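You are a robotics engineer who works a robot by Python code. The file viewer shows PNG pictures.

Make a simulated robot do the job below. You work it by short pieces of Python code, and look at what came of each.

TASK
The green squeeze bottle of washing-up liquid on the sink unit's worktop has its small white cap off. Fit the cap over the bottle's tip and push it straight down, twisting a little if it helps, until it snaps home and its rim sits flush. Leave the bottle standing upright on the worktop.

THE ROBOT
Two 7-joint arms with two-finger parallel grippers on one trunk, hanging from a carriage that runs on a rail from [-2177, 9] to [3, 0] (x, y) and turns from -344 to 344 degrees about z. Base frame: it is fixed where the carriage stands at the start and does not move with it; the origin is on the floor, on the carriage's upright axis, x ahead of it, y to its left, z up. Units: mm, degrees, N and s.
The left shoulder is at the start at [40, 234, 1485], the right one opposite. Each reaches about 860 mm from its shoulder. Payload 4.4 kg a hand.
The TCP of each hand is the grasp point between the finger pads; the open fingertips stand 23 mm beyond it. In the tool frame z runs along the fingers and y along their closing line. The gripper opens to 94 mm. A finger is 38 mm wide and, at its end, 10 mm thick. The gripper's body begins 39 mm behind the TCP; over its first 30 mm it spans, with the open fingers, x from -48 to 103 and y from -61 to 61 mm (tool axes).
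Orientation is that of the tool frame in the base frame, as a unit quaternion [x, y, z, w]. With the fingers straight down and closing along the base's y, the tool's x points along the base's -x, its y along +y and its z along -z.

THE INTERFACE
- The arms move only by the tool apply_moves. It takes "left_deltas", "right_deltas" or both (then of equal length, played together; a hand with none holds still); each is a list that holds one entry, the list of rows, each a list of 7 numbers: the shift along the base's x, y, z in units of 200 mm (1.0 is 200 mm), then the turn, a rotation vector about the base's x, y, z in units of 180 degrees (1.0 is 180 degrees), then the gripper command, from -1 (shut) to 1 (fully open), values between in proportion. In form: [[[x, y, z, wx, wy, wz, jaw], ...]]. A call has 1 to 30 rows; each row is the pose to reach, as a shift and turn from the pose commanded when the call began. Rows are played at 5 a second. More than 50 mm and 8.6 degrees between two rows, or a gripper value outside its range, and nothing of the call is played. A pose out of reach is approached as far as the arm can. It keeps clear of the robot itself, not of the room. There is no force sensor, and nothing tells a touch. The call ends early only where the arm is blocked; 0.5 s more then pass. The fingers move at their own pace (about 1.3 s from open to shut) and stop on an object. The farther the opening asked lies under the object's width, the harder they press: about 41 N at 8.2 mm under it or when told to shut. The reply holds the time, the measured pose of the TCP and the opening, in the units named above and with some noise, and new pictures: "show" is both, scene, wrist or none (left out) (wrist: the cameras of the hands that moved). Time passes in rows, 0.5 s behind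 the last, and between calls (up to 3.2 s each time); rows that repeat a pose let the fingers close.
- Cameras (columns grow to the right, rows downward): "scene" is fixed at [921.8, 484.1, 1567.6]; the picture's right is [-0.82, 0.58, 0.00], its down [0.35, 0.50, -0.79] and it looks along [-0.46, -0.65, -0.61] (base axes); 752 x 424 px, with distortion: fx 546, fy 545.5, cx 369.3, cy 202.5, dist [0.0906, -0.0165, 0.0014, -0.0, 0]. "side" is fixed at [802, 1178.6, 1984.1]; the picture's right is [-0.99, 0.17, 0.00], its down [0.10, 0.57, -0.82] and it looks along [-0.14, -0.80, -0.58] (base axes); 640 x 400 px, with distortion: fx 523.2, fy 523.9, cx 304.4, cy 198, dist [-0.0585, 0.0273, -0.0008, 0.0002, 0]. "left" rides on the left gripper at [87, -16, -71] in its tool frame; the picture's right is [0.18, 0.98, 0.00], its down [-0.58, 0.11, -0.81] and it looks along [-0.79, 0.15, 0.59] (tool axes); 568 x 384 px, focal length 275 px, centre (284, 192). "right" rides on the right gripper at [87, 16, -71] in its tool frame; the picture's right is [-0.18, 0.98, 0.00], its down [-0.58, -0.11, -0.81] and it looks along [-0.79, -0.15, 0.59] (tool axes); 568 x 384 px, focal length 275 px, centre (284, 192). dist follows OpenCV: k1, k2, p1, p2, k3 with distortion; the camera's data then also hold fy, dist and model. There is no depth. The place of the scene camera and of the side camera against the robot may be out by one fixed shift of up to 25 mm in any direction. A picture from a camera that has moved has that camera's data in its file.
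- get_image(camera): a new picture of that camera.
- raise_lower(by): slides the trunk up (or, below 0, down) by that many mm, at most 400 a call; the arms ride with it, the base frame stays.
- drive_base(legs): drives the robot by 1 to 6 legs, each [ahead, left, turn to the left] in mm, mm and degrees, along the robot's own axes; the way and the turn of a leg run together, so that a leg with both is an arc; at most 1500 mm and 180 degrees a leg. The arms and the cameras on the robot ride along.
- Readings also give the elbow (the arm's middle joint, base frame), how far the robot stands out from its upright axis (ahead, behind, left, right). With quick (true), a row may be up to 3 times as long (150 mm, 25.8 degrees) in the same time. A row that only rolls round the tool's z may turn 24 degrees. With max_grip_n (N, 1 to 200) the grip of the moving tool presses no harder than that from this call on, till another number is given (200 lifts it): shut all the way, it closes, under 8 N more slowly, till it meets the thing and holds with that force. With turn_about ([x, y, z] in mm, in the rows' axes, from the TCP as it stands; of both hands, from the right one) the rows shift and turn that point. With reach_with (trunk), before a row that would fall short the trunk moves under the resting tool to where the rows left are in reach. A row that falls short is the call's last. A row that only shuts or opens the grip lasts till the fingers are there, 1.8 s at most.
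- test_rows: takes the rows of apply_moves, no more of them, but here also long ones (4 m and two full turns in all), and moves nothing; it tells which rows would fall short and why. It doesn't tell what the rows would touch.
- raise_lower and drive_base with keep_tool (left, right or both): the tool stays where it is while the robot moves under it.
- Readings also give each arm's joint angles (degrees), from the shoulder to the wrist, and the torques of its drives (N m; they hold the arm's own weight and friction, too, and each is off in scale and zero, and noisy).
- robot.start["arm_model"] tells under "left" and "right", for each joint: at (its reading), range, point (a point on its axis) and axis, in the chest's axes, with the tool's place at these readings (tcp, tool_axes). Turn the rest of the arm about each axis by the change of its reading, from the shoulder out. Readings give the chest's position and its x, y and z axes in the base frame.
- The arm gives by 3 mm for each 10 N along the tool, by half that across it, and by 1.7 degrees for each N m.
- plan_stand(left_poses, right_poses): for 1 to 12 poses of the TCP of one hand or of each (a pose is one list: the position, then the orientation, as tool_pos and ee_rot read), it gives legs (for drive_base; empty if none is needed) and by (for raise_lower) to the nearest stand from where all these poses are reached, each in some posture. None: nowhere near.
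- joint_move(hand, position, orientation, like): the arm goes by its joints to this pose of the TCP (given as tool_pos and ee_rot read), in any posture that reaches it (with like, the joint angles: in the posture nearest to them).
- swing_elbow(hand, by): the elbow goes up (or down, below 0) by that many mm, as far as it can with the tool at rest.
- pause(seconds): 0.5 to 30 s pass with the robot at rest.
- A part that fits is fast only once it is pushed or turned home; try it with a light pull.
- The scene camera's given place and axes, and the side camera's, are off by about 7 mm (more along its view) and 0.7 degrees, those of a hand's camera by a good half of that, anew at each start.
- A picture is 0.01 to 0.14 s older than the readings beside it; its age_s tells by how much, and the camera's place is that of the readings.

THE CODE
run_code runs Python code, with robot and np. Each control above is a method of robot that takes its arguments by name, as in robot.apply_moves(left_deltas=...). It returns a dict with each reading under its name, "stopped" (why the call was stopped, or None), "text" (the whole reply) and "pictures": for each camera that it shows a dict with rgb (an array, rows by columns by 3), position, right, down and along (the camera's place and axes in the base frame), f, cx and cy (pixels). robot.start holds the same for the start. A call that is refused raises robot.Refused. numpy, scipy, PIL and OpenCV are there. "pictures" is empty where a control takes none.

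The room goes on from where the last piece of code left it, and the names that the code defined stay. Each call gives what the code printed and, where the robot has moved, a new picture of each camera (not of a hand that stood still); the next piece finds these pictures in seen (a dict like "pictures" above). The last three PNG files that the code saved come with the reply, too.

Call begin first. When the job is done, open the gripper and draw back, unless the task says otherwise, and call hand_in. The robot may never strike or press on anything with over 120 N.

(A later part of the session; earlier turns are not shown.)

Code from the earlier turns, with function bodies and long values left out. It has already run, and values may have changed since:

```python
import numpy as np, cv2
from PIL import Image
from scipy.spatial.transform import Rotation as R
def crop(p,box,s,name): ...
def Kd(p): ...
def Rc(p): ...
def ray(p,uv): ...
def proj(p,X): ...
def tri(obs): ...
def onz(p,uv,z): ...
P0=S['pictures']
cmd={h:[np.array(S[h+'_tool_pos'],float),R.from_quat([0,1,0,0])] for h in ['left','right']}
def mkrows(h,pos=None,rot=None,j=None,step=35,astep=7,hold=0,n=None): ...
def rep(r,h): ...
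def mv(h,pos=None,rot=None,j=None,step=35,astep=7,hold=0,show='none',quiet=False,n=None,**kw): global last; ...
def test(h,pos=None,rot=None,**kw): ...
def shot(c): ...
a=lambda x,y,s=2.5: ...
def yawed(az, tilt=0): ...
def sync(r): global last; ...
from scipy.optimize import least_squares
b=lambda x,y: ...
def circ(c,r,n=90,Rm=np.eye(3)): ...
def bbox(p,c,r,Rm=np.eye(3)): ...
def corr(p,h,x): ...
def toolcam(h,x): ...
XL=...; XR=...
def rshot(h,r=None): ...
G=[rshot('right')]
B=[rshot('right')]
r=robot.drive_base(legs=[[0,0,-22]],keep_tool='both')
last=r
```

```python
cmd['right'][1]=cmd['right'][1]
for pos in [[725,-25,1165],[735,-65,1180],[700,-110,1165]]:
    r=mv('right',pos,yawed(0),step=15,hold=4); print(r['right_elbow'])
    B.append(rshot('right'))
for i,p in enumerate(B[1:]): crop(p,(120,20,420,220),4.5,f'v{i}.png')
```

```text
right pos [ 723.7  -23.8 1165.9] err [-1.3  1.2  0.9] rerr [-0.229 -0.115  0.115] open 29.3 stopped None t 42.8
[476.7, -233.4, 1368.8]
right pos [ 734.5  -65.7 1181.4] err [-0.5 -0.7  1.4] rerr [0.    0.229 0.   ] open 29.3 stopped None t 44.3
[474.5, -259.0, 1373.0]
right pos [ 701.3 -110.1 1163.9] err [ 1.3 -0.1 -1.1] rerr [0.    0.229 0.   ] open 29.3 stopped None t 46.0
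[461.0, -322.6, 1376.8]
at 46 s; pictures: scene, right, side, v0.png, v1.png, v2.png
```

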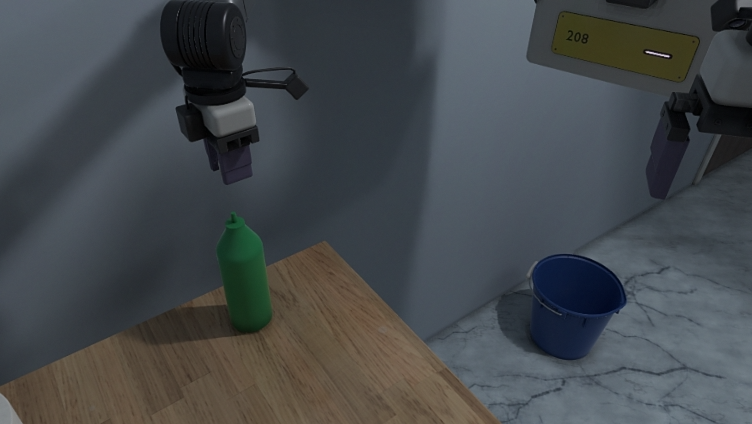

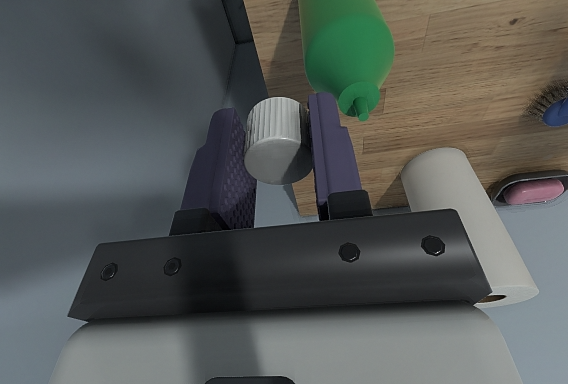

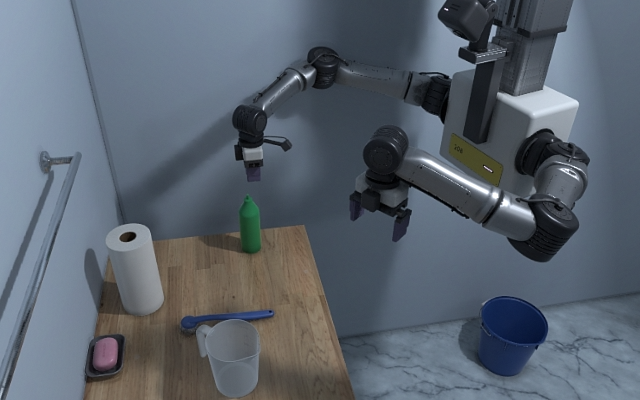

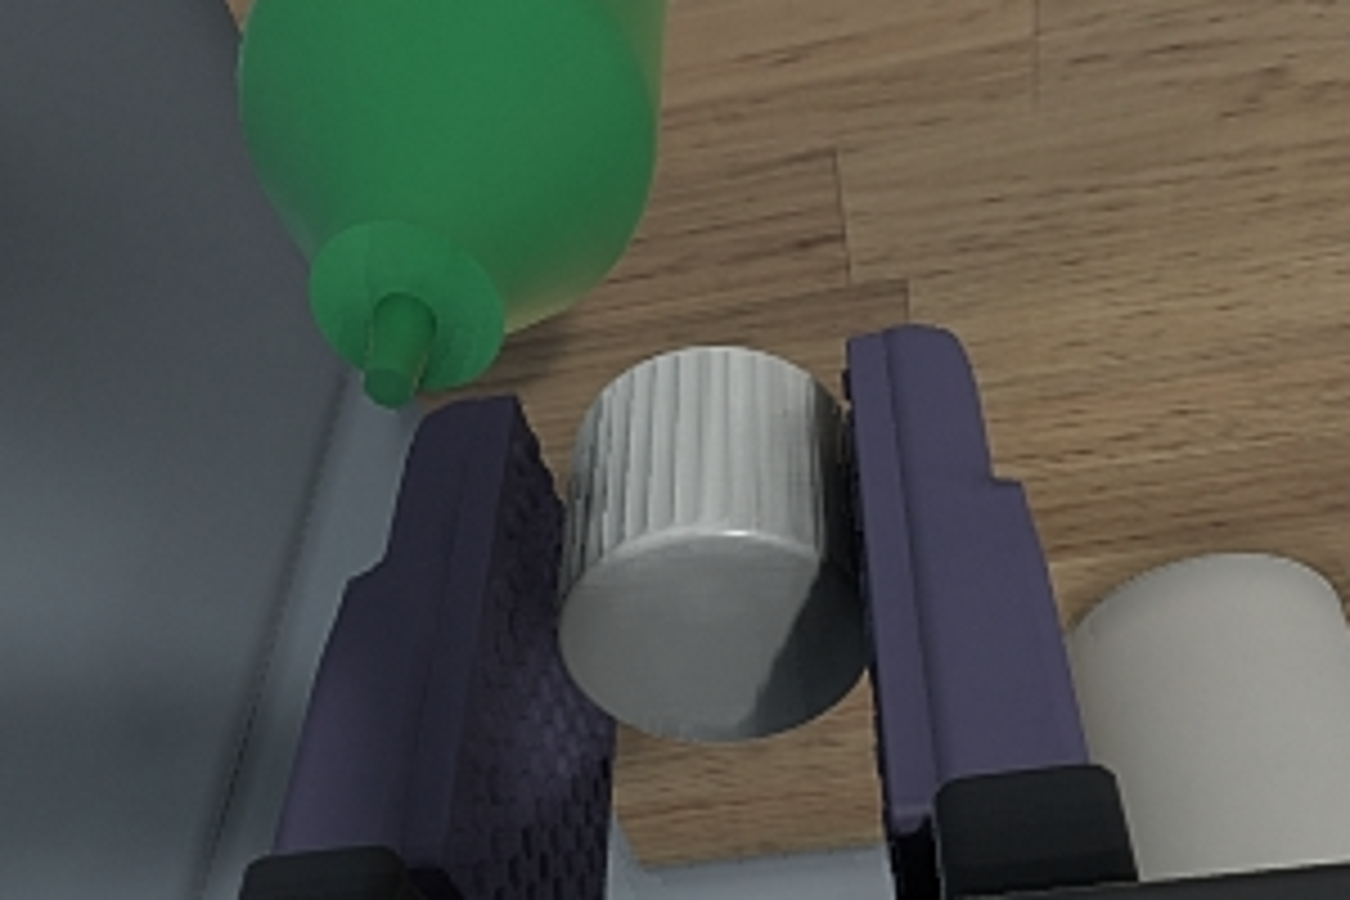

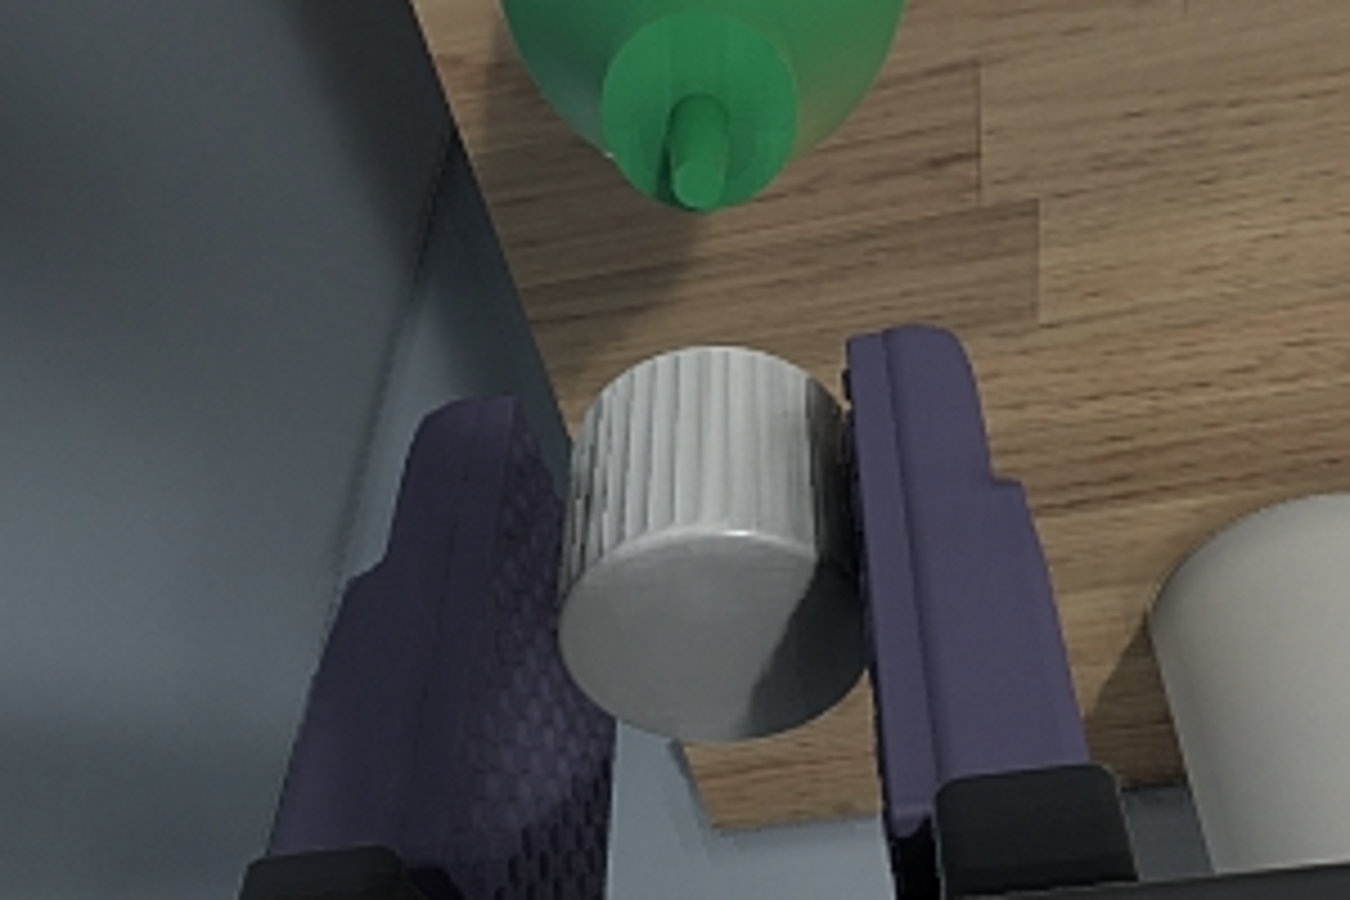

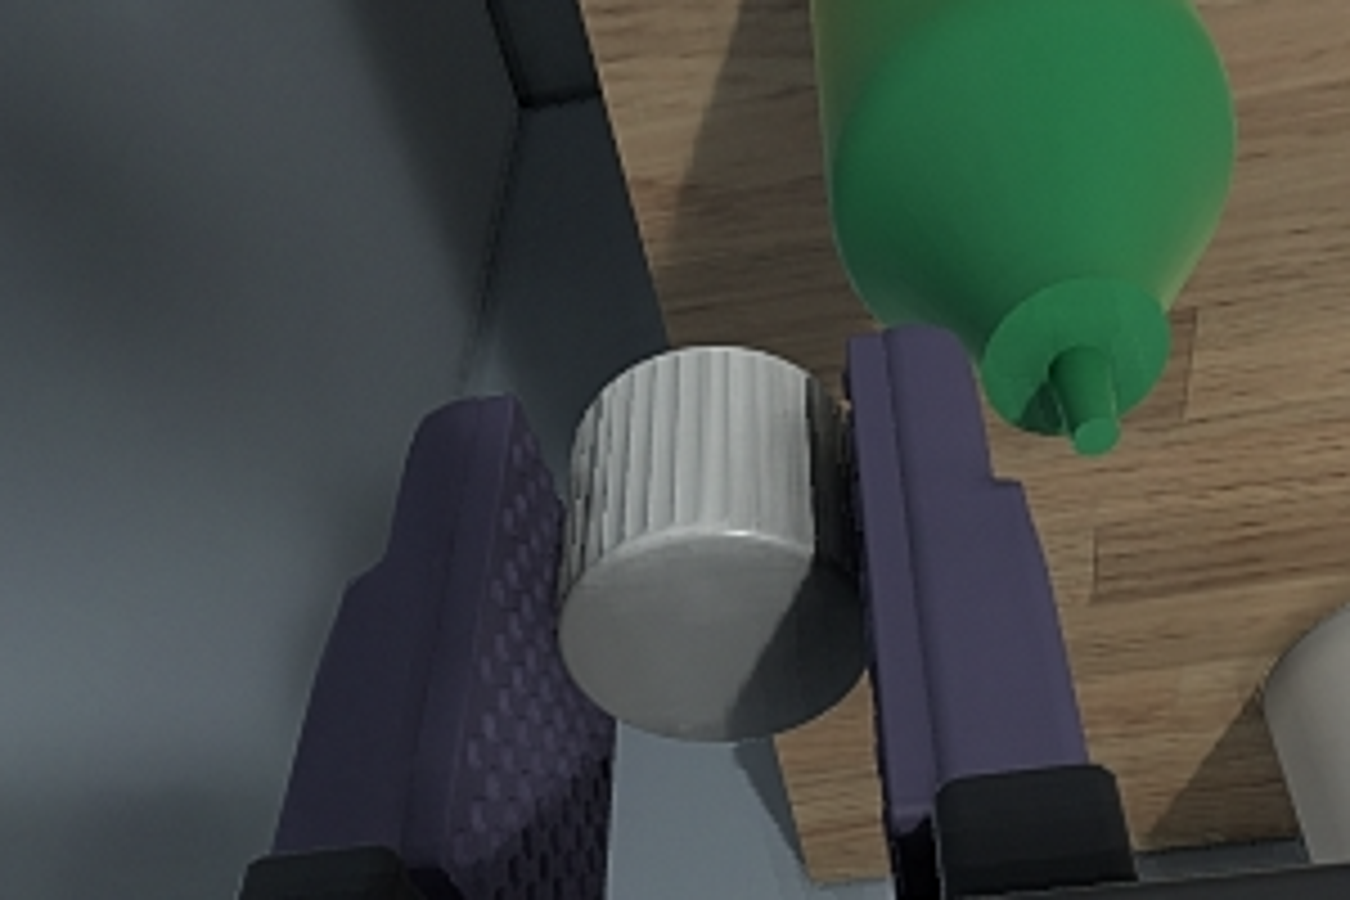

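```python
r=mv('right',[726,-63,1175],step=15,hold=4); print(r['right_elbow'])
B.append(rshot('right'))
def cb(x,o,s): return np.array([o[0]+x[0]/s,o[0]+x[1]/s,o[1]+x[2]/s,o[1]+x[3]/s])
def cp(x,o,s): return np.array([o[0]+x[0]/s,o[1]+x[1]/s])
NB=[cb([421,577,301,433],(60,0),4)]+[cb(x,(120,20),4.5) for x in [[310,504,220,388],[602,796,12,212],[983,1169,277,436]]]
TP=[cp((481,430),(60,0),4)]+[cp(x,(120,20),4.5) for x in [(388,388),(699,184),(1096,437)]]
capB=cb([558,873,526,742],(120,20),4.5); capb=20+346/4.5
for XX in [np.zeros(6),XR]:
    def res(x):
        o=[]
        for p,Bx,t in zip(B,NB,TP):
            p=corr(p,'right',XX)
            o+=list(bbox(p,x[:3],x[3])-Bx); o+=list(proj(p,[x[0],x[1],x[2]+x[4]])-t)
        return o
    s=least_squares(res,[725,-63,1090,14,16]); print('neck',s.x,np.std(s.fun)); print(s.fun.reshape(-1,6))
    tc=toolcam('right',XX)
    f=lambda x:np.r_[(bbox(tc,x[:3],15)-capB)*[1,.3,1,1],bbox(tc,[x[0],x[1],x[2]+x[3]],15)[2]-capb]
    s2=least_squares(f,[0,0,10,25]); print(' cap in tool',s2.x,s2.fun)
```

```text
right pos [ 727.1  -63.3 1175.8] err [ 1.1 -0.3  0.8] rerr [0.    0.229 0.   ] open 29.3 stopped None t 47.7
[469.5, -266.1, 1378.0]
neck [ 723.127  -67.459 1090.212   12.473   16.205] 0.6970669505868151
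[[ 1.318  1.028 -0.669 -0.644  0.612 -0.516]
 [-0.421 -0.524 -0.095  0.129 -0.644 -0.444]
 [-0.254 -0.156 -0.398 -0.572 -0.761 -0.575]
 [-0.087  0.346  1.268  1.069 -0.034  1.384]]
 cap in tool [ 1.392 -2.237  8.507 25.599] [-0.038  0.126  0.05  -0.062  0.   ]
neck [ 726.722  -65.211 1091.634   12.492   16.034] 0.5632485334488865
[[ 1.045  0.937 -0.429 -0.538  0.726 -0.284]
 [-0.47  -0.428  0.374  0.397 -0.302 -0.011]
 [-0.498 -0.268 -0.493 -0.72  -0.728 -0.569]
 [-0.059  0.362  0.851  0.495  0.062  0.856]]
 cap in tool [-0.904 -0.128  6.557 25.077] [-0.081  0.272  0.11  -0.135  0.   ]
at 48 s; pictures: scene, right, side
```

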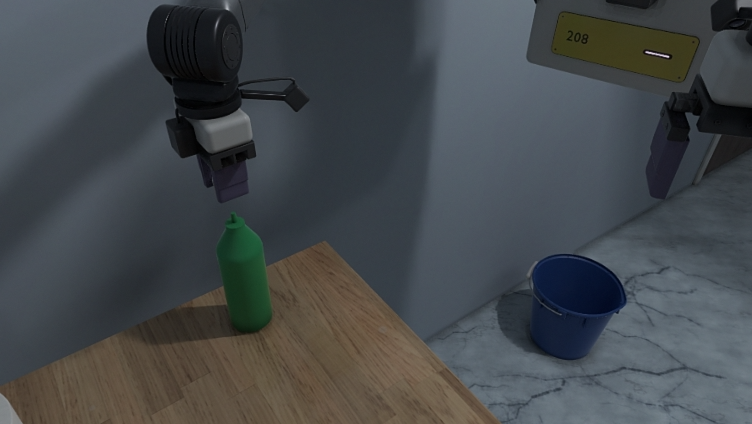

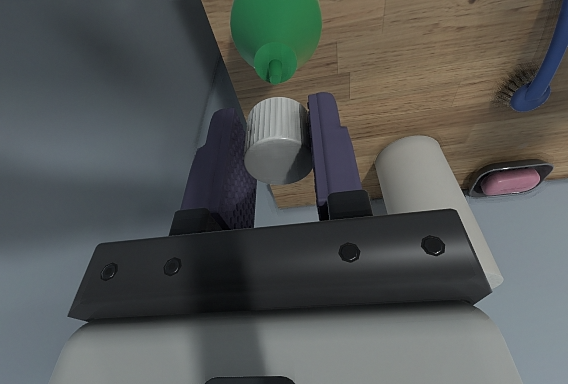

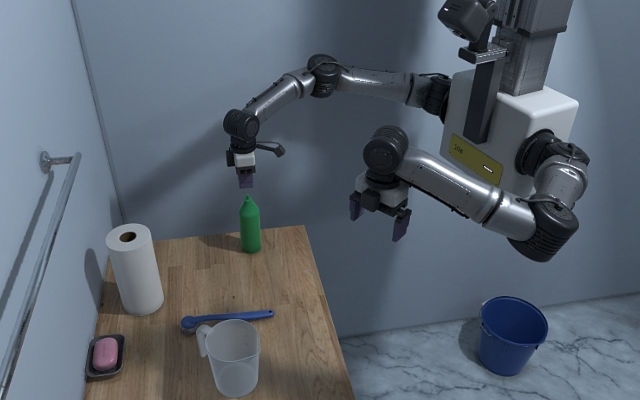

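```python
NECK=np.array([726.7,-65.2,1091.6])
def lpose(az,tilt,d,z):
    u=np.array([np.cos(np.radians(az)),np.sin(np.radians(az))])
    return [*(NECK[:2]-d*u),z],yawed(az,tilt)
print(last['left_joint angles'],last['left_elbow'])
for az in [-60,-50]:
    pos,rot=lpose(az,55,170,1125); print(pos)
    test('left',pos,rot)
```

```text
[100.5, 36.7, -76.8, 84.6, -83.2, 110.0, -108.0] [214.3, 514.8, 1370.7]
[np.float64(641.7), np.float64(82.02431864335456), 1125]
left hand would fall short: row 13, 14, 15, 16 (row 13: joint 7 at its end (1 is at the shoulder); short by 6.0 mm and 2.0 degrees; another posture of the arm reaches the last pose; with reach_with the robot looks for a place from which the rows are in reach)
[np.float64(617.4261063532883), np.float64(65.02755533022626), 1125]
left hand would fall short: row 15 (row 15: joint 7 at its end (1 is at the shoulder); short by 4.0 mm and 1.0 degrees; another posture of the arm reaches the last pose; with reach_with the robot looks for a place from which the rows are in reach)
at 48 s; pictures: scene, side
```

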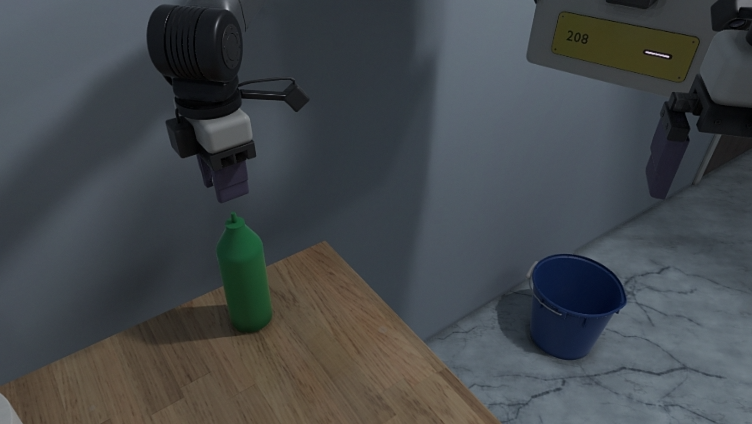

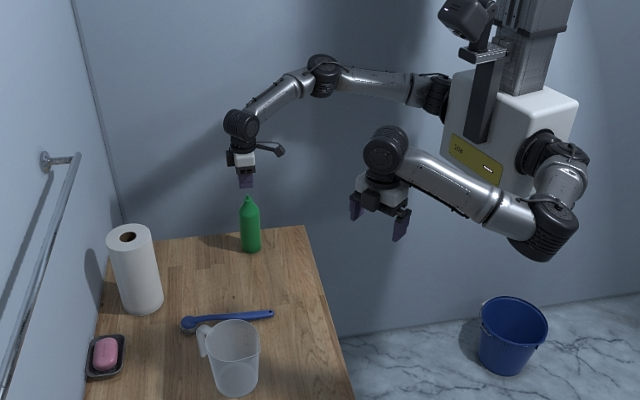

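```python
rot=yawed(-60,55)
r=robot.joint_move(hand='left',position=[500,290,1250],orientation=[float(x) for x in rot.as_quat()],like=[95,37,-85,85,60,-50,30])
print(r['text']); last=r
cmd['left']=[np.array([500,290,1250.]),rot]
pos,rot=lpose(-60,55,130,1125); test('left',pos,rot)
```

```text
clock: 52.8
left_tool_pos: [499.1, 289.6, 1250.1]
left_ee_rot: [0.442, 0.769, -0.231, 0.4]
left_opening: 94.0
left_joint angles: [84.4, 49.4, -76.8, 101.7, 114.5, -50.3, -32.1]
left_joint torques: [21.48, 2.06, 9.84, 1.14, 0.57, 0.31, 0.06]
left_elbow: [153.2, 565.7, 1287.3]
right_tool_pos: [727.0, -63.4, 1176.3]
right_ee_rot: [0.0, 1.0, 0.0, -0.002]
right_opening: 29.3
right_joint angles: [103.4, 28.1, -114.3, 58.7, 109.8, -81.5, 42.9]
right_joint torques: [23.84, -1.4, 11.17, -3.32, -0.37, 0.27, 0.04]
right_elbow: [470.4, -259.5, 1376.2]
trunk travel left (down, up): [-445.0, 325.0]
robot x, y, heading: [1.4, -0.9, 16.4]
stands out: [732.0, 94.0, 575.0, 466.0]
chest position: [-0.9, 0.1, 1309.1]
chest axes: [[0.9591, 0.283, 0.0], [-0.283, 0.9591, 0.0], [0.0001, 0.0, 1.0]]
every row is in reach
at 53 s; pictures: scene, left, side
```

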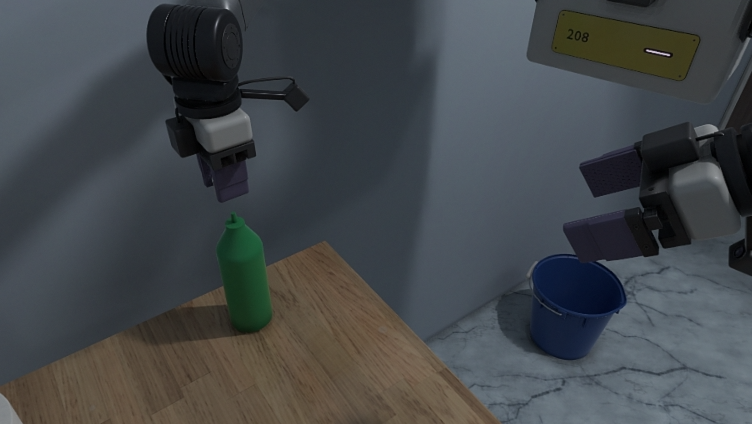

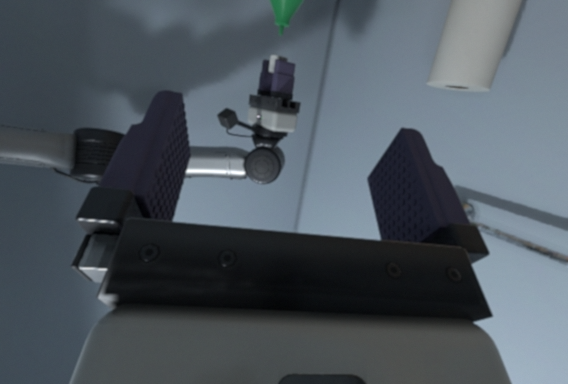

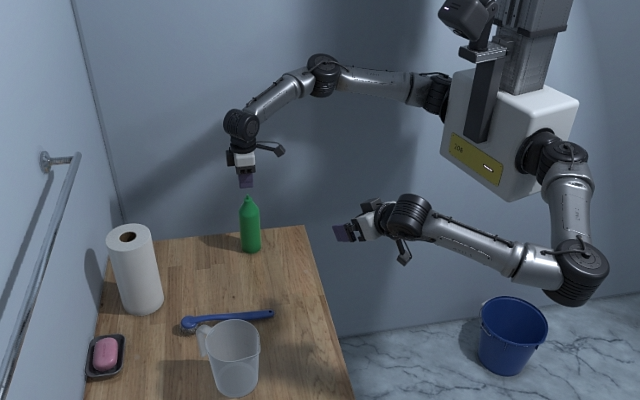

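```python
pos,rot=lpose(-60,55,170,1110); r=mv('left',pos,rot,step=30)
pos,rot=lpose(-60,55,115,1100); r=mv('left',pos,rot,step=15,hold=3); print(r['left_elbow'])
O=[rshot('left')]
def upcrop(p,X,half,s,name,gain=1.0):
    u=proj(p,X); x0,y0=int(u[0]-half[0]),int(u[1]-half[1])
    im=Image.fromarray(np.clip(p['rgb']*gain,0,255).astype(np.uint8)).crop((x0,y0,x0+2*half[0],y0+2*half[1])); im=im.resize((im.width*s,im.height*s),Image.BICUBIC); im.save(name); print(name,'origin',x0,y0,'scale',s)
upcrop(O[0],NECK+[0,0,35],(60,65),8,'v0.png',1.4)
```

```text
left pos [ 641.3   81.5 1112.6] err [-0.4   -0.524  2.6  ] rerr [ 0.07  -0.003  0.13 ] open 94.0 stopped None t 55.3
left pos [ 667.3   35.8 1100.6] err [-1.9    1.407  0.6  ] rerr [ 0.07  -0.003  0.13 ] open 94.0 stopped None t 56.7
[324.7, 324.3, 1219.3]
v0.png origin 204 105 scale 8
at 57 s; pictures: scene, left, side, v0.png
```

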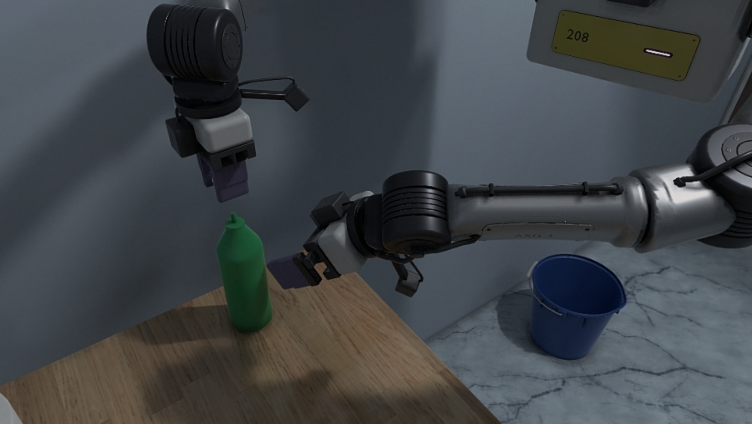

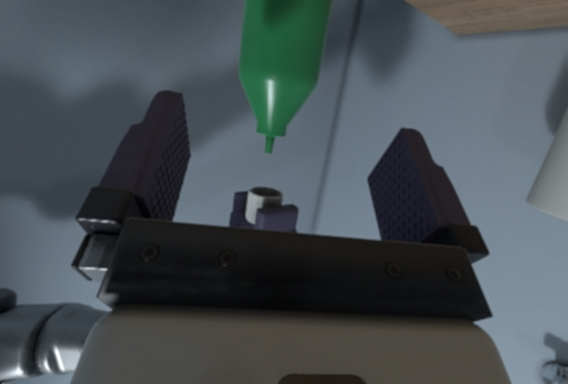

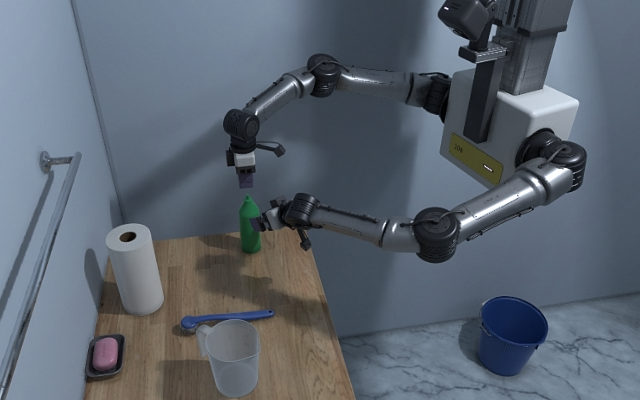

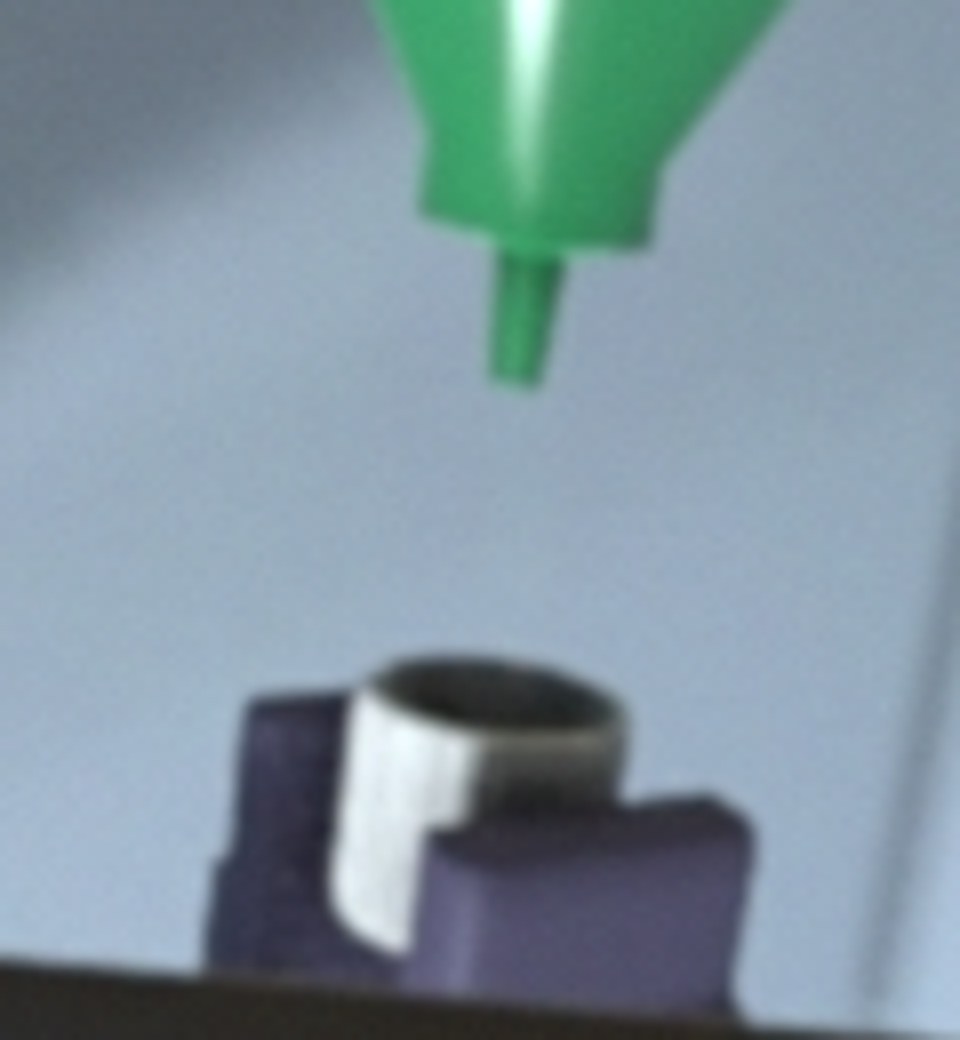

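```python
from scipy.ndimage import map_coordinates, gaussian_filter1d
def avgshot(h,n=3):
    ps=[rshot(h) for _ in range(n)]
    q=dict(ps[0]); q['rgb']=np.mean([p['rgb'].astype(float) for p in ps],0)
    for k in ['position','right','down','along']: q[k]=np.mean([p[k] for p in ps],0)
    q['spread']=np.std([p['position'] for p in ps],0)
    return q
def rect(p,C,us,zs):
    d=C[:2]-p['position'][:2]; d/=np.linalg.norm(d); e=np.array([d[1],-d[0],0])
    U,Z=np.meshgrid(us,zs); X=np.array([C[0],C[1],0])+U[...,None]*e+Z[...,None]*np.array([0,0,1.])
    uv=proj(p,X.reshape(-1,3))-0.5
    im=np.stack([map_coordinates(p['rgb'][...,c].astype(float),[uv[:,1],uv[:,0]],order=3,mode='nearest') for c in range(3)],-1).reshape(len(zs),len(us),3)
    return im,e
def showrect(p,name,C=None,z0=1060,z1=1150,w=40,s=11,gain=1.4):
    C=NECK if C is None else C
    us=np.arange(-w,w,1/s); zs=np.arange(z1,z0,-1/s)
    im,e=rect(p,C,us,zs); im=np.clip(im*gain,0,255).astype(np.uint8).copy()
    for z in range(int(np.ceil(z0/5)*5),z1,5):
        y=int((z1-z)*s); cv2.line(im,(0,y),(14,y),(255,255,0),1); cv2.putText(im,str(z),(16,y+4),0,0.42,(255,255,0),1)
    for u in range(-w,w,5):
        x=int((u+w)*s); cv2.line(im,(x,0),(x,12),(255,255,0),1); cv2.putText(im,str(u),(x-8,26),0,0.42,(255,255,0),1)
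    Image.fromarray(im).save(name); return e
pos,rot=lpose(-60,55,108,1122); r=mv('left',pos,rot,step=15,hold=1)
r=mv('right',[725.5,-65,1146],step=8,hold=4)
pl=corr(avgshot('left'),'left',XL); print(pl['position'],pl['spread'])
print(showrect(pl,'v0.png'))
pr=avgshot('right'); pr8=dict(pr,rgb=pr['rgb'].astype(np.uint8)); crop(pr8,(200,20,360,200),6,'v1.png')
```

```text
left pos [ 672.3   31.2 1124.1] err [-0.4    2.869  2.1  ] rerr [ 0.158 -0.054  0.175] open 94.0 stopped None t 57.7
right pos [ 725.6  -66.2 1145.5] err [ 0.1 -1.2 -0.5] rerr [0.    0.229 0.   ] open 29.3 stopped None t 59.4
[ 599.275  115.773 1090.72 ] [0. 0. 0.]
[-0.818 -0.576  0.   ]
at 59 s; pictures: scene, right, left, side, v0.png, v1.png
```

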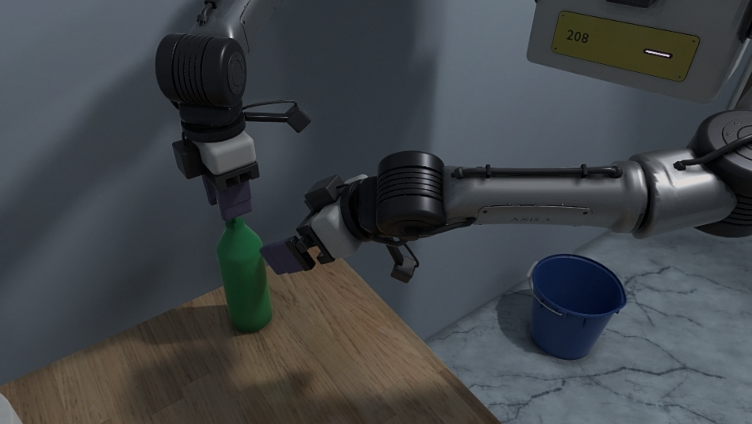

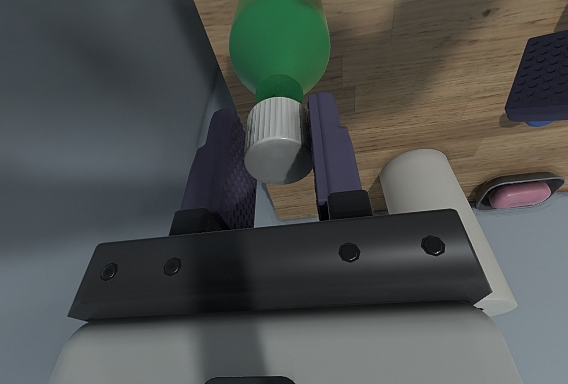

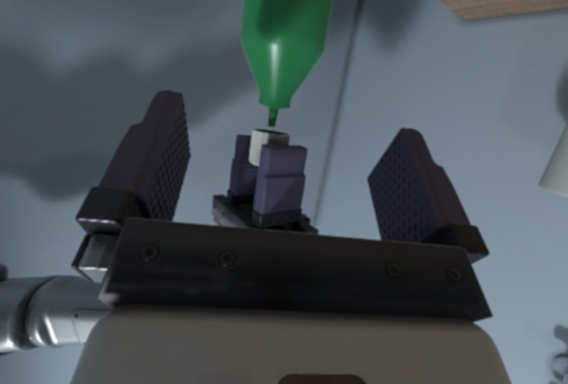

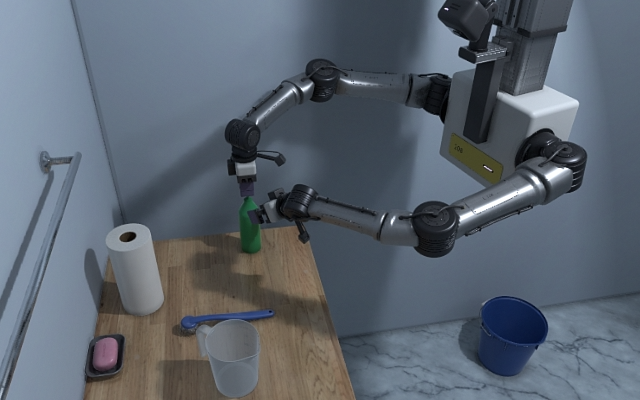

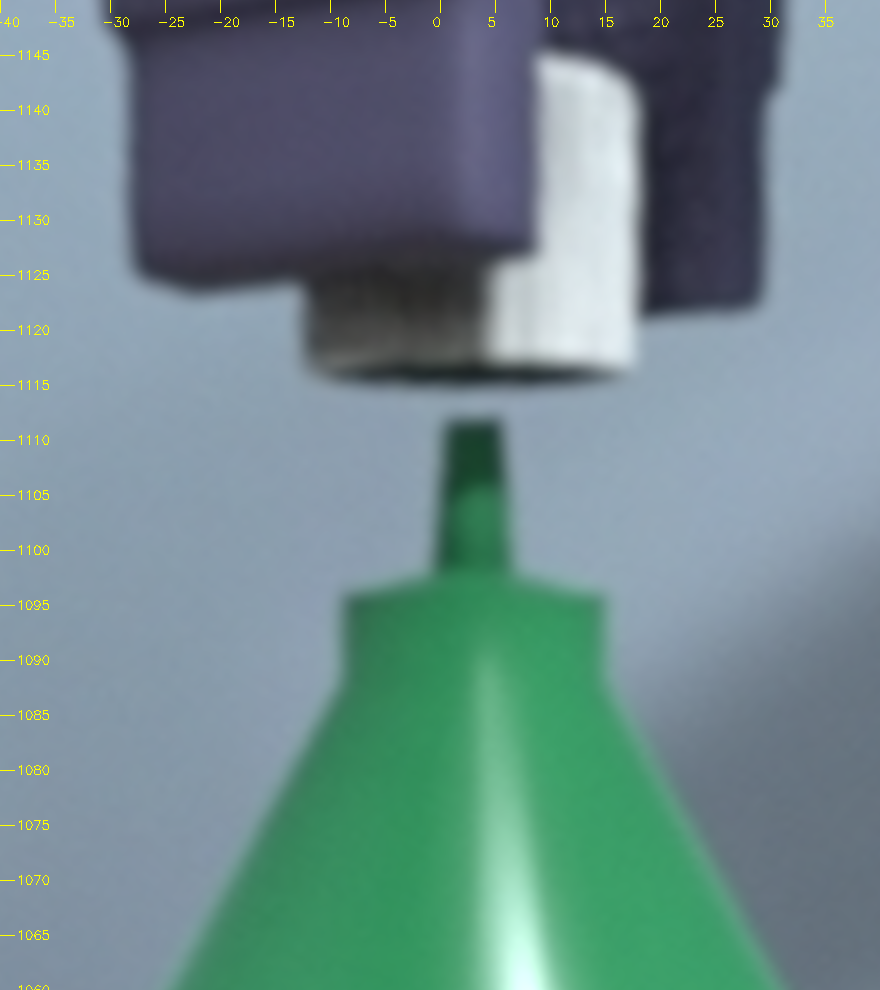

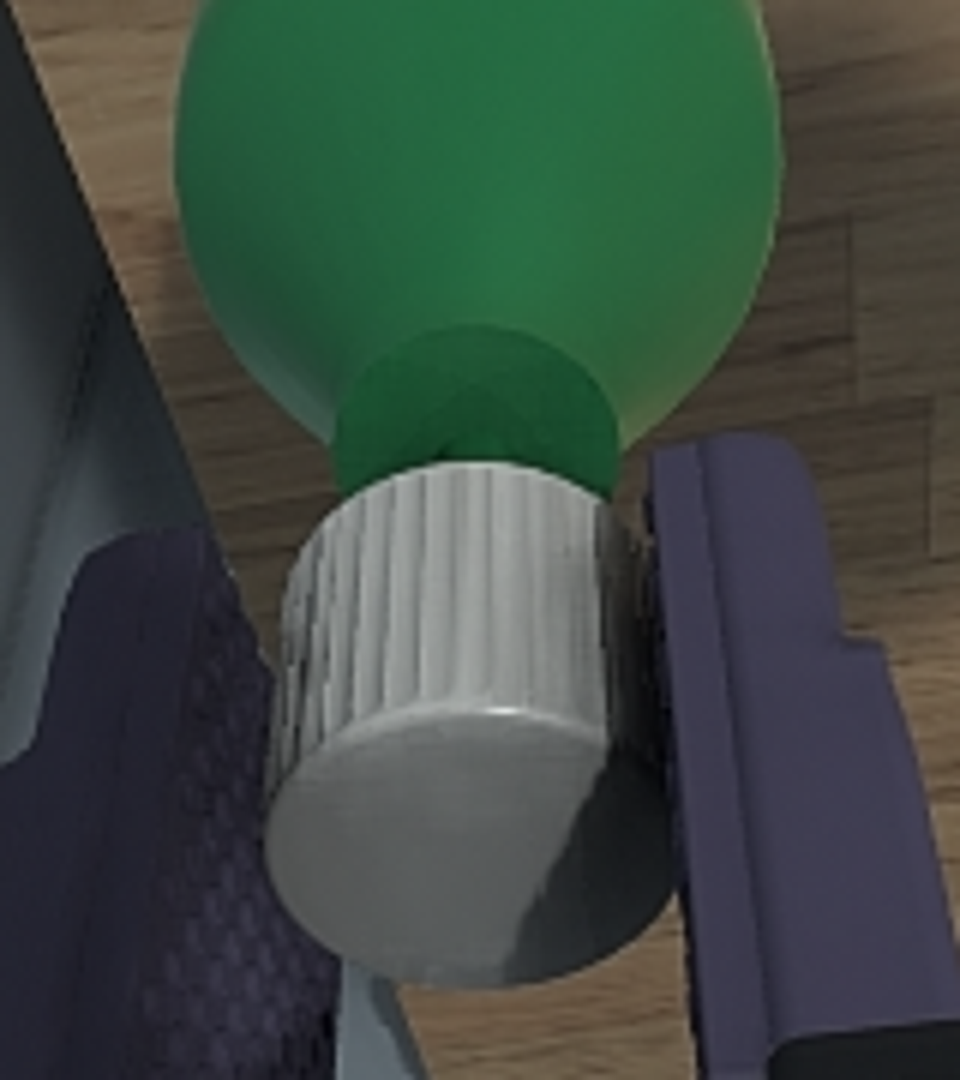

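```python
def lin(im): return (np.clip(im,0,255)/255)**2.2
def edge1d(prof,us,u0,w=3.0):
    # half-way crossing along the colour axis between the two sides
    m=(us>u0-w)&(us<u0+w); P=prof[m]; u=us[m]; k=max(2,len(u)//6)
    A=P[:k].mean(0);Bq=P[-k:].mean(0); t=(P-A)@(Bq-A)/((Bq-A)@(Bq-A))
    g=np.gradient(gaussian_filter1d(t,2)); i=np.argmax(g); lo=max(0,i-12); hi=i+13
    gg=np.clip(g[lo:hi]-0.5*g[i],0,None); return float((gg*u[lo:hi]).sum()/gg.sum())
def band(p,z0,z1,guess,w=3.0):
    us=np.arange(-45,45,0.1); im,e=rect(p,NECK,us,np.arange(z0,z1,0.25)); prof=im.mean(0)
    return [edge1d(prof,us,g,w) for g in guess]
def vband(p,u0,u1,guess,w=2.5):
    zs=np.arange(1050,1160,0.1); im,e=rect(p,NECK,np.arange(u0,u1,0.25),zs); prof=im.mean(1)
    return edge1d(prof,zs,guess,w)
def arcpts(p,tc,c,r,angs,w=1.6):
    # edge points near a circle in the tool frame, searched radially
    out=[]; rr=np.arange(-w,w+.01,0.05)
    for a_ in np.radians(angs):
        prof=0
        for da in np.radians([-2,0,2]):
            X=np.array(c)+(r+rr)[:,None]*np.array([np.cos(a_+da),np.sin(a_+da),0]); uv=proj(tc,X)-0.5
            prof=prof+np.stack([map_coordinates(p['rgb'][...,k].astype(float),[uv[:,1],uv[:,0]],order=1) for k in range(3)],-1)
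        g=np.linalg.norm(np.gradient(gaussian_filter1d(prof,3,axis=0),axis=0),axis=1); i=np.argmax(g)
        gg=np.clip(g-0.6*g[i],0,None)*(np.abs(np.arange(len(g))-i)<14); d=(gg*rr).sum()/gg.sum()
        out.append(np.array(c[:2])+(r+d)*np.array([np.cos(a_),np.sin(a_)]))
    return np.array(out)
def fitc(p,tc,c,r,angs,fixr=False):
    c=np.array(c,float)
    for it in range(3):
        Q=arcpts(p,tc,c,r,angs,1.6 if it==0 else 1.0)
        s=least_squares(lambda x:np.linalg.norm(Q-x[:2],axis=1)-(r if fixr else x[2]),[c[0],c[1],r],loss='soft_l1',f_scale=0.1)
        c[:2]=s.x[:2]; r=r if fixr else s.x[2]
    return c,r,np.std(s.fun)
TC=toolcam('right',XR)
def meas(name=True):
    pl=corr(avgshot('left'),'left',XL); pr=avgshot('right')
    return pl,pr
def lmeas(pl,zr,uc=3):
    rim=vband(pl,uc+5,uc+10,zr,4)
    ce=band(pl,rim+1.5,rim+4,[uc-15,uc+15]); ne=band(pl,1089,1094,[uc-12,uc+12])
    print('rim z',round(rim,2),'cap',np.round(ce,2),round(np.mean(ce),2),'collar',np.round(ne,2),round(np.mean(ne),2),'cap-collar',round(np.mean(ce)-np.mean(ne),2))
    return rim,np.mean(ce)-np.mean(ne)
lmeas(pl,1117)
print('rim',fitc(pr,TC,[-0.9,-0.13,31.63],15,np.arange(-75,70,5)))
print('top',fitc(pr,TC,[-0.9,-0.13,6.56],15,np.arange(120,270,5)))
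print('collar',fitc(pr,TC,[-0.9,0,31.63+20.3],12.5,np.arange(-85,86,5)))
r=mv('right',[725.5,-65,1129],step=5,hold=4)
pl,pr=meas(); showrect(pl,'v0.png'); crop(dict(pr,rgb=pr['rgb'].astype(np.uint8)),(220,50,340,190),8,'v1.png')
rim,du=lmeas(pl,1100)
```

```text
rim z 1117.0 cap [-12.48  17.6 ] 2.56 collar [-8.93 14.87] 2.97 cap-collar -0.41
rim (array([-1.09 , -0.312, 31.63 ]), np.float64(15.183306023018527), np.float64(0.2048361404148276))
top (array([-1.537, -0.454,  6.56 ]), np.float64(14.560325360594087), np.float64(0.16446242740694417))
collar (array([ 0.007, -0.111, 51.93 ]), np.float64(12.41639225531165), np.float64(0.07737549081867022))
right pos [ 725.9  -66.7 1129. ] err [ 0.4 -1.7  0. ] rerr [0.    0.229 0.   ] open 29.3 stopped None t 61.1
rim z 1099.62 cap [-12.45  17.52] 2.54 collar [-8.81 14.93] 3.06 cap-collar -0.52
at 61 s; pictures: scene, right, side, v0.png, v1.png
```

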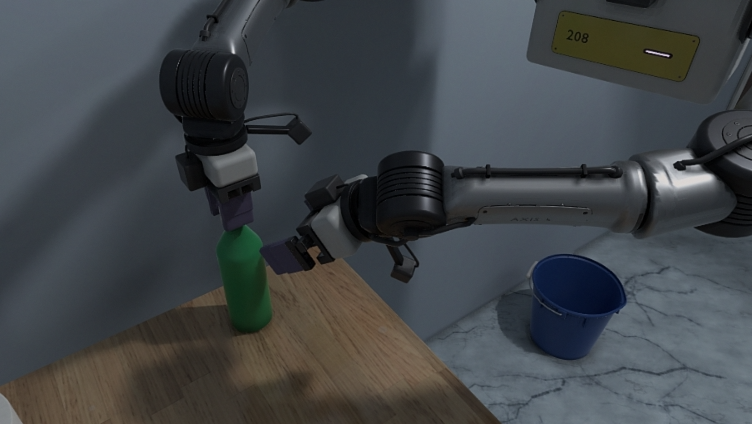

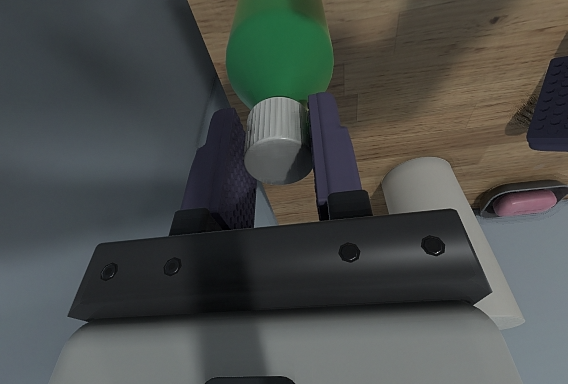

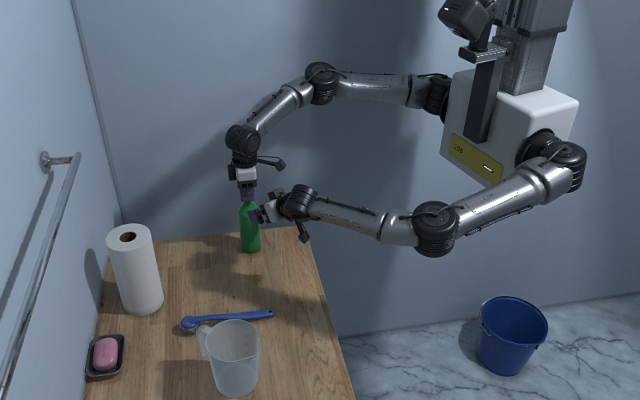

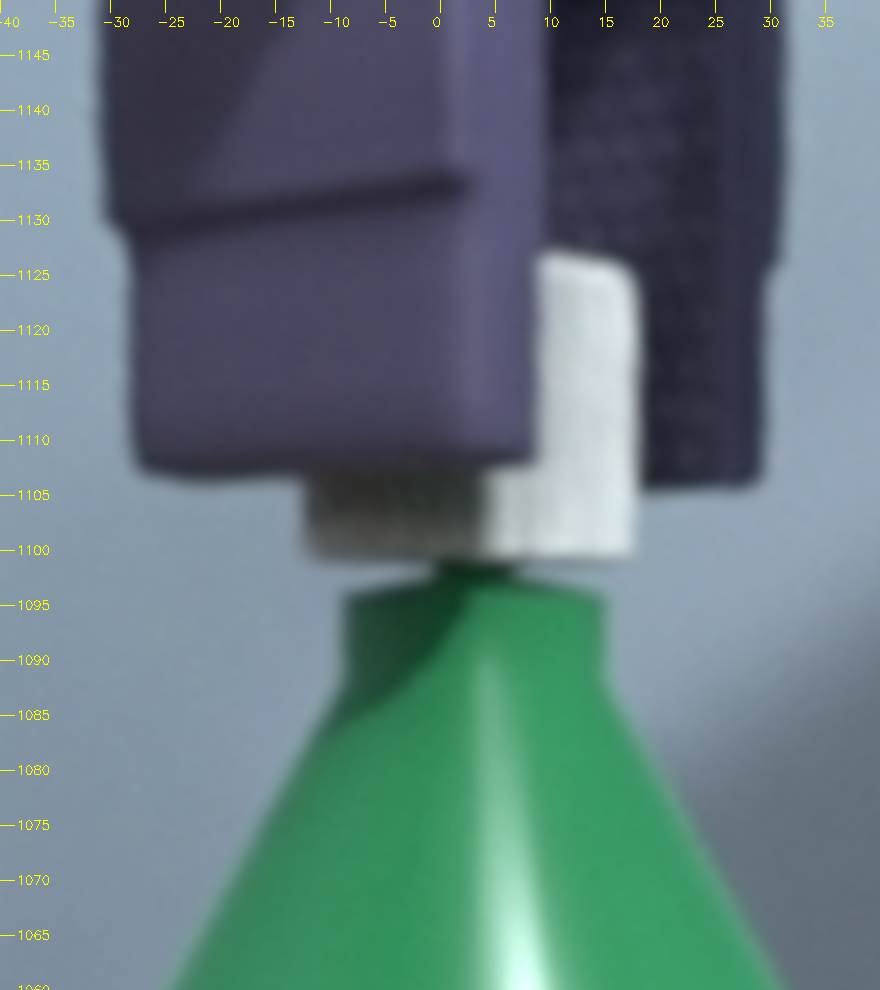

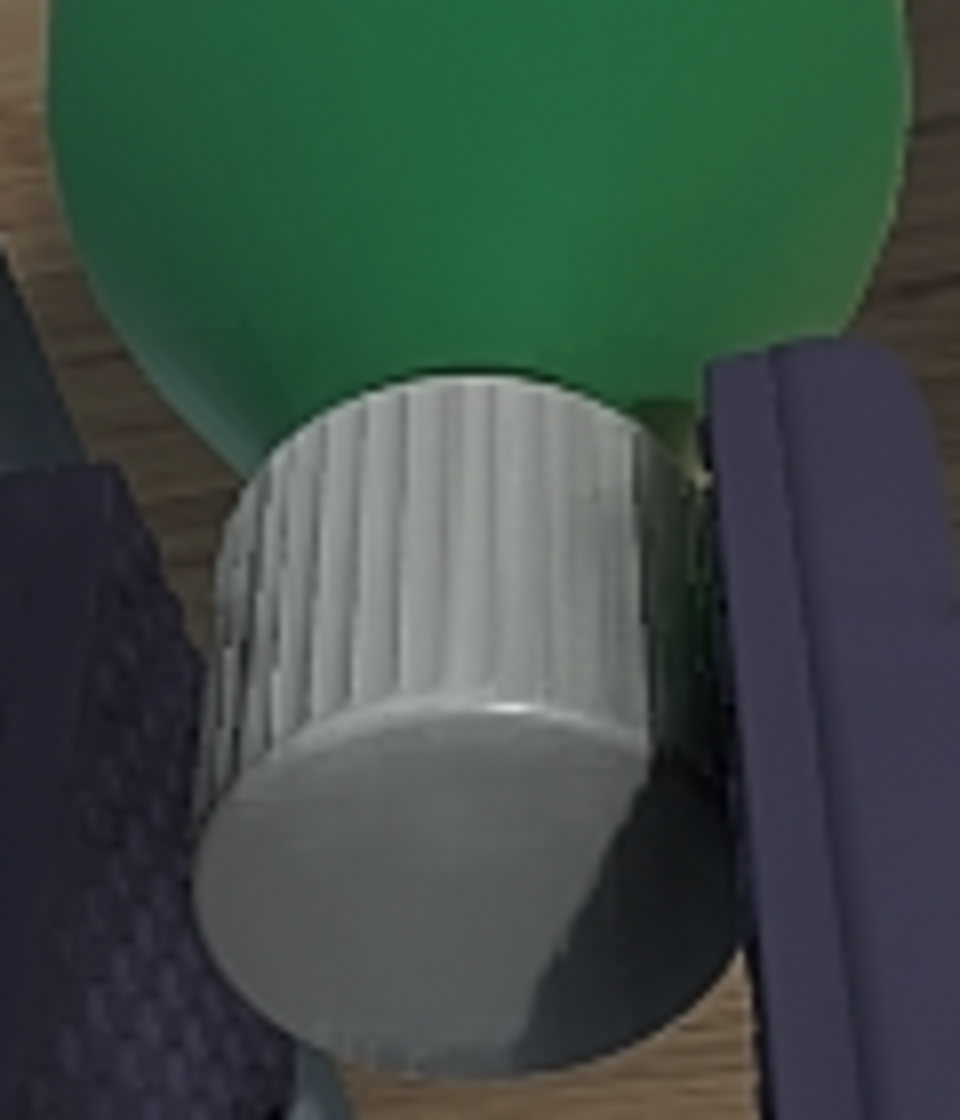

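```python
def lstate(pl,zr,uc=3):
    rim=vband(pl,uc+6,uc+11,zr,3.5)
    top=vband(pl,uc+8,uc+11,rim+26.5,3.5)
    ce=band(pl,rim+2,rim+4.5,[uc-15,uc+15]); bo=band(pl,1025,1035,[uc-33,uc+33],5)
    co=band(pl,1069.5,1070.5,[uc-22.5,uc+22.5],4)
    fin=vband(pl,uc+18,uc+23,rim+6,4.5)
    print('   rim %.2f top %.2f fingertip %.2f | cap u %.2f | cone u %.2f w %.2f | body u %.2f w %.2f'%(rim,top,fin,np.mean(ce),np.mean(co),co[1]-co[0],np.mean(bo),bo[1]-bo[0]))
    return rim
lstate(pl,1100)
XY=np.array([724.8,-64.85])
r=mv('right',[*XY,1127.5],hold=3)
pl,pr=meas(); rim,du=lmeas(pl,1098); lstate(pl,rim); print(r['right_joint torques'])
for z in [1125.5,1123.5]:
    r=mv('right',[*XY,z],step=1,hold=2); print(r['right_joint torques'])
    pl,pr=meas(); rim=lstate(pl,rim-1.5)
showrect(pl,'v0.png'); crop(dict(pr,rgb=pr['rgb'].astype(np.uint8)),(220,50,340,190),8,'v1.png')
```

```text
rim 1099.61 top 1126.71 fingertip 1105.50 | cap u 2.55 | cone u 2.93 w 43.69 | body u 2.96 w 60.03
right pos [ 725.3  -66.7 1128.2] err [ 0.5  -1.85  0.7 ] rerr [0.115 0.229 0.   ] open 29.3 stopped None t 62.0
rim z 1097.81 cap [-12.    17.97] 2.99 collar [-8.8 14.9] 3.05 cap-collar -0.06
   rim 1097.85 top 1125.39 fingertip 1104.14 | cap u 2.99 | cone u 2.91 w 43.71 | body u 2.99 w 60.09
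[23.73, -1.43, 11.48, -3.14, -0.32, 0.22, -0.01]
right pos [ 724.7  -66.9 1123.6] err [-0.1  -2.05 -1.9 ] rerr [0.115 0.229 0.   ] open 29.3 stopped None t 62.9
[24.2, -0.61, 11.29, -2.93, -0.3, 0.25, 0.04]
   rim 1094.92 top 1122.35 fingertip 1101.53 | cap u 2.49 | cone u 2.94 w 43.86 | body u 2.90 w 60.09
right pos [ 725.2  -66.4 1124. ] err [ 0.4  -1.55  0.5 ] rerr [0.    0.229 0.   ] open 29.3 stopped None t 63.8
[24.1, -0.95, 11.39, -2.98, -0.36, 0.27, 0.05]
   rim 1093.90 top 1121.27 fingertip 1100.53 | cap u 2.58 | cone u 2.87 w 43.85 | body u 2.85 w 60.04
at 64 s; pictures: scene, right, side, v0.png, v1.png
```

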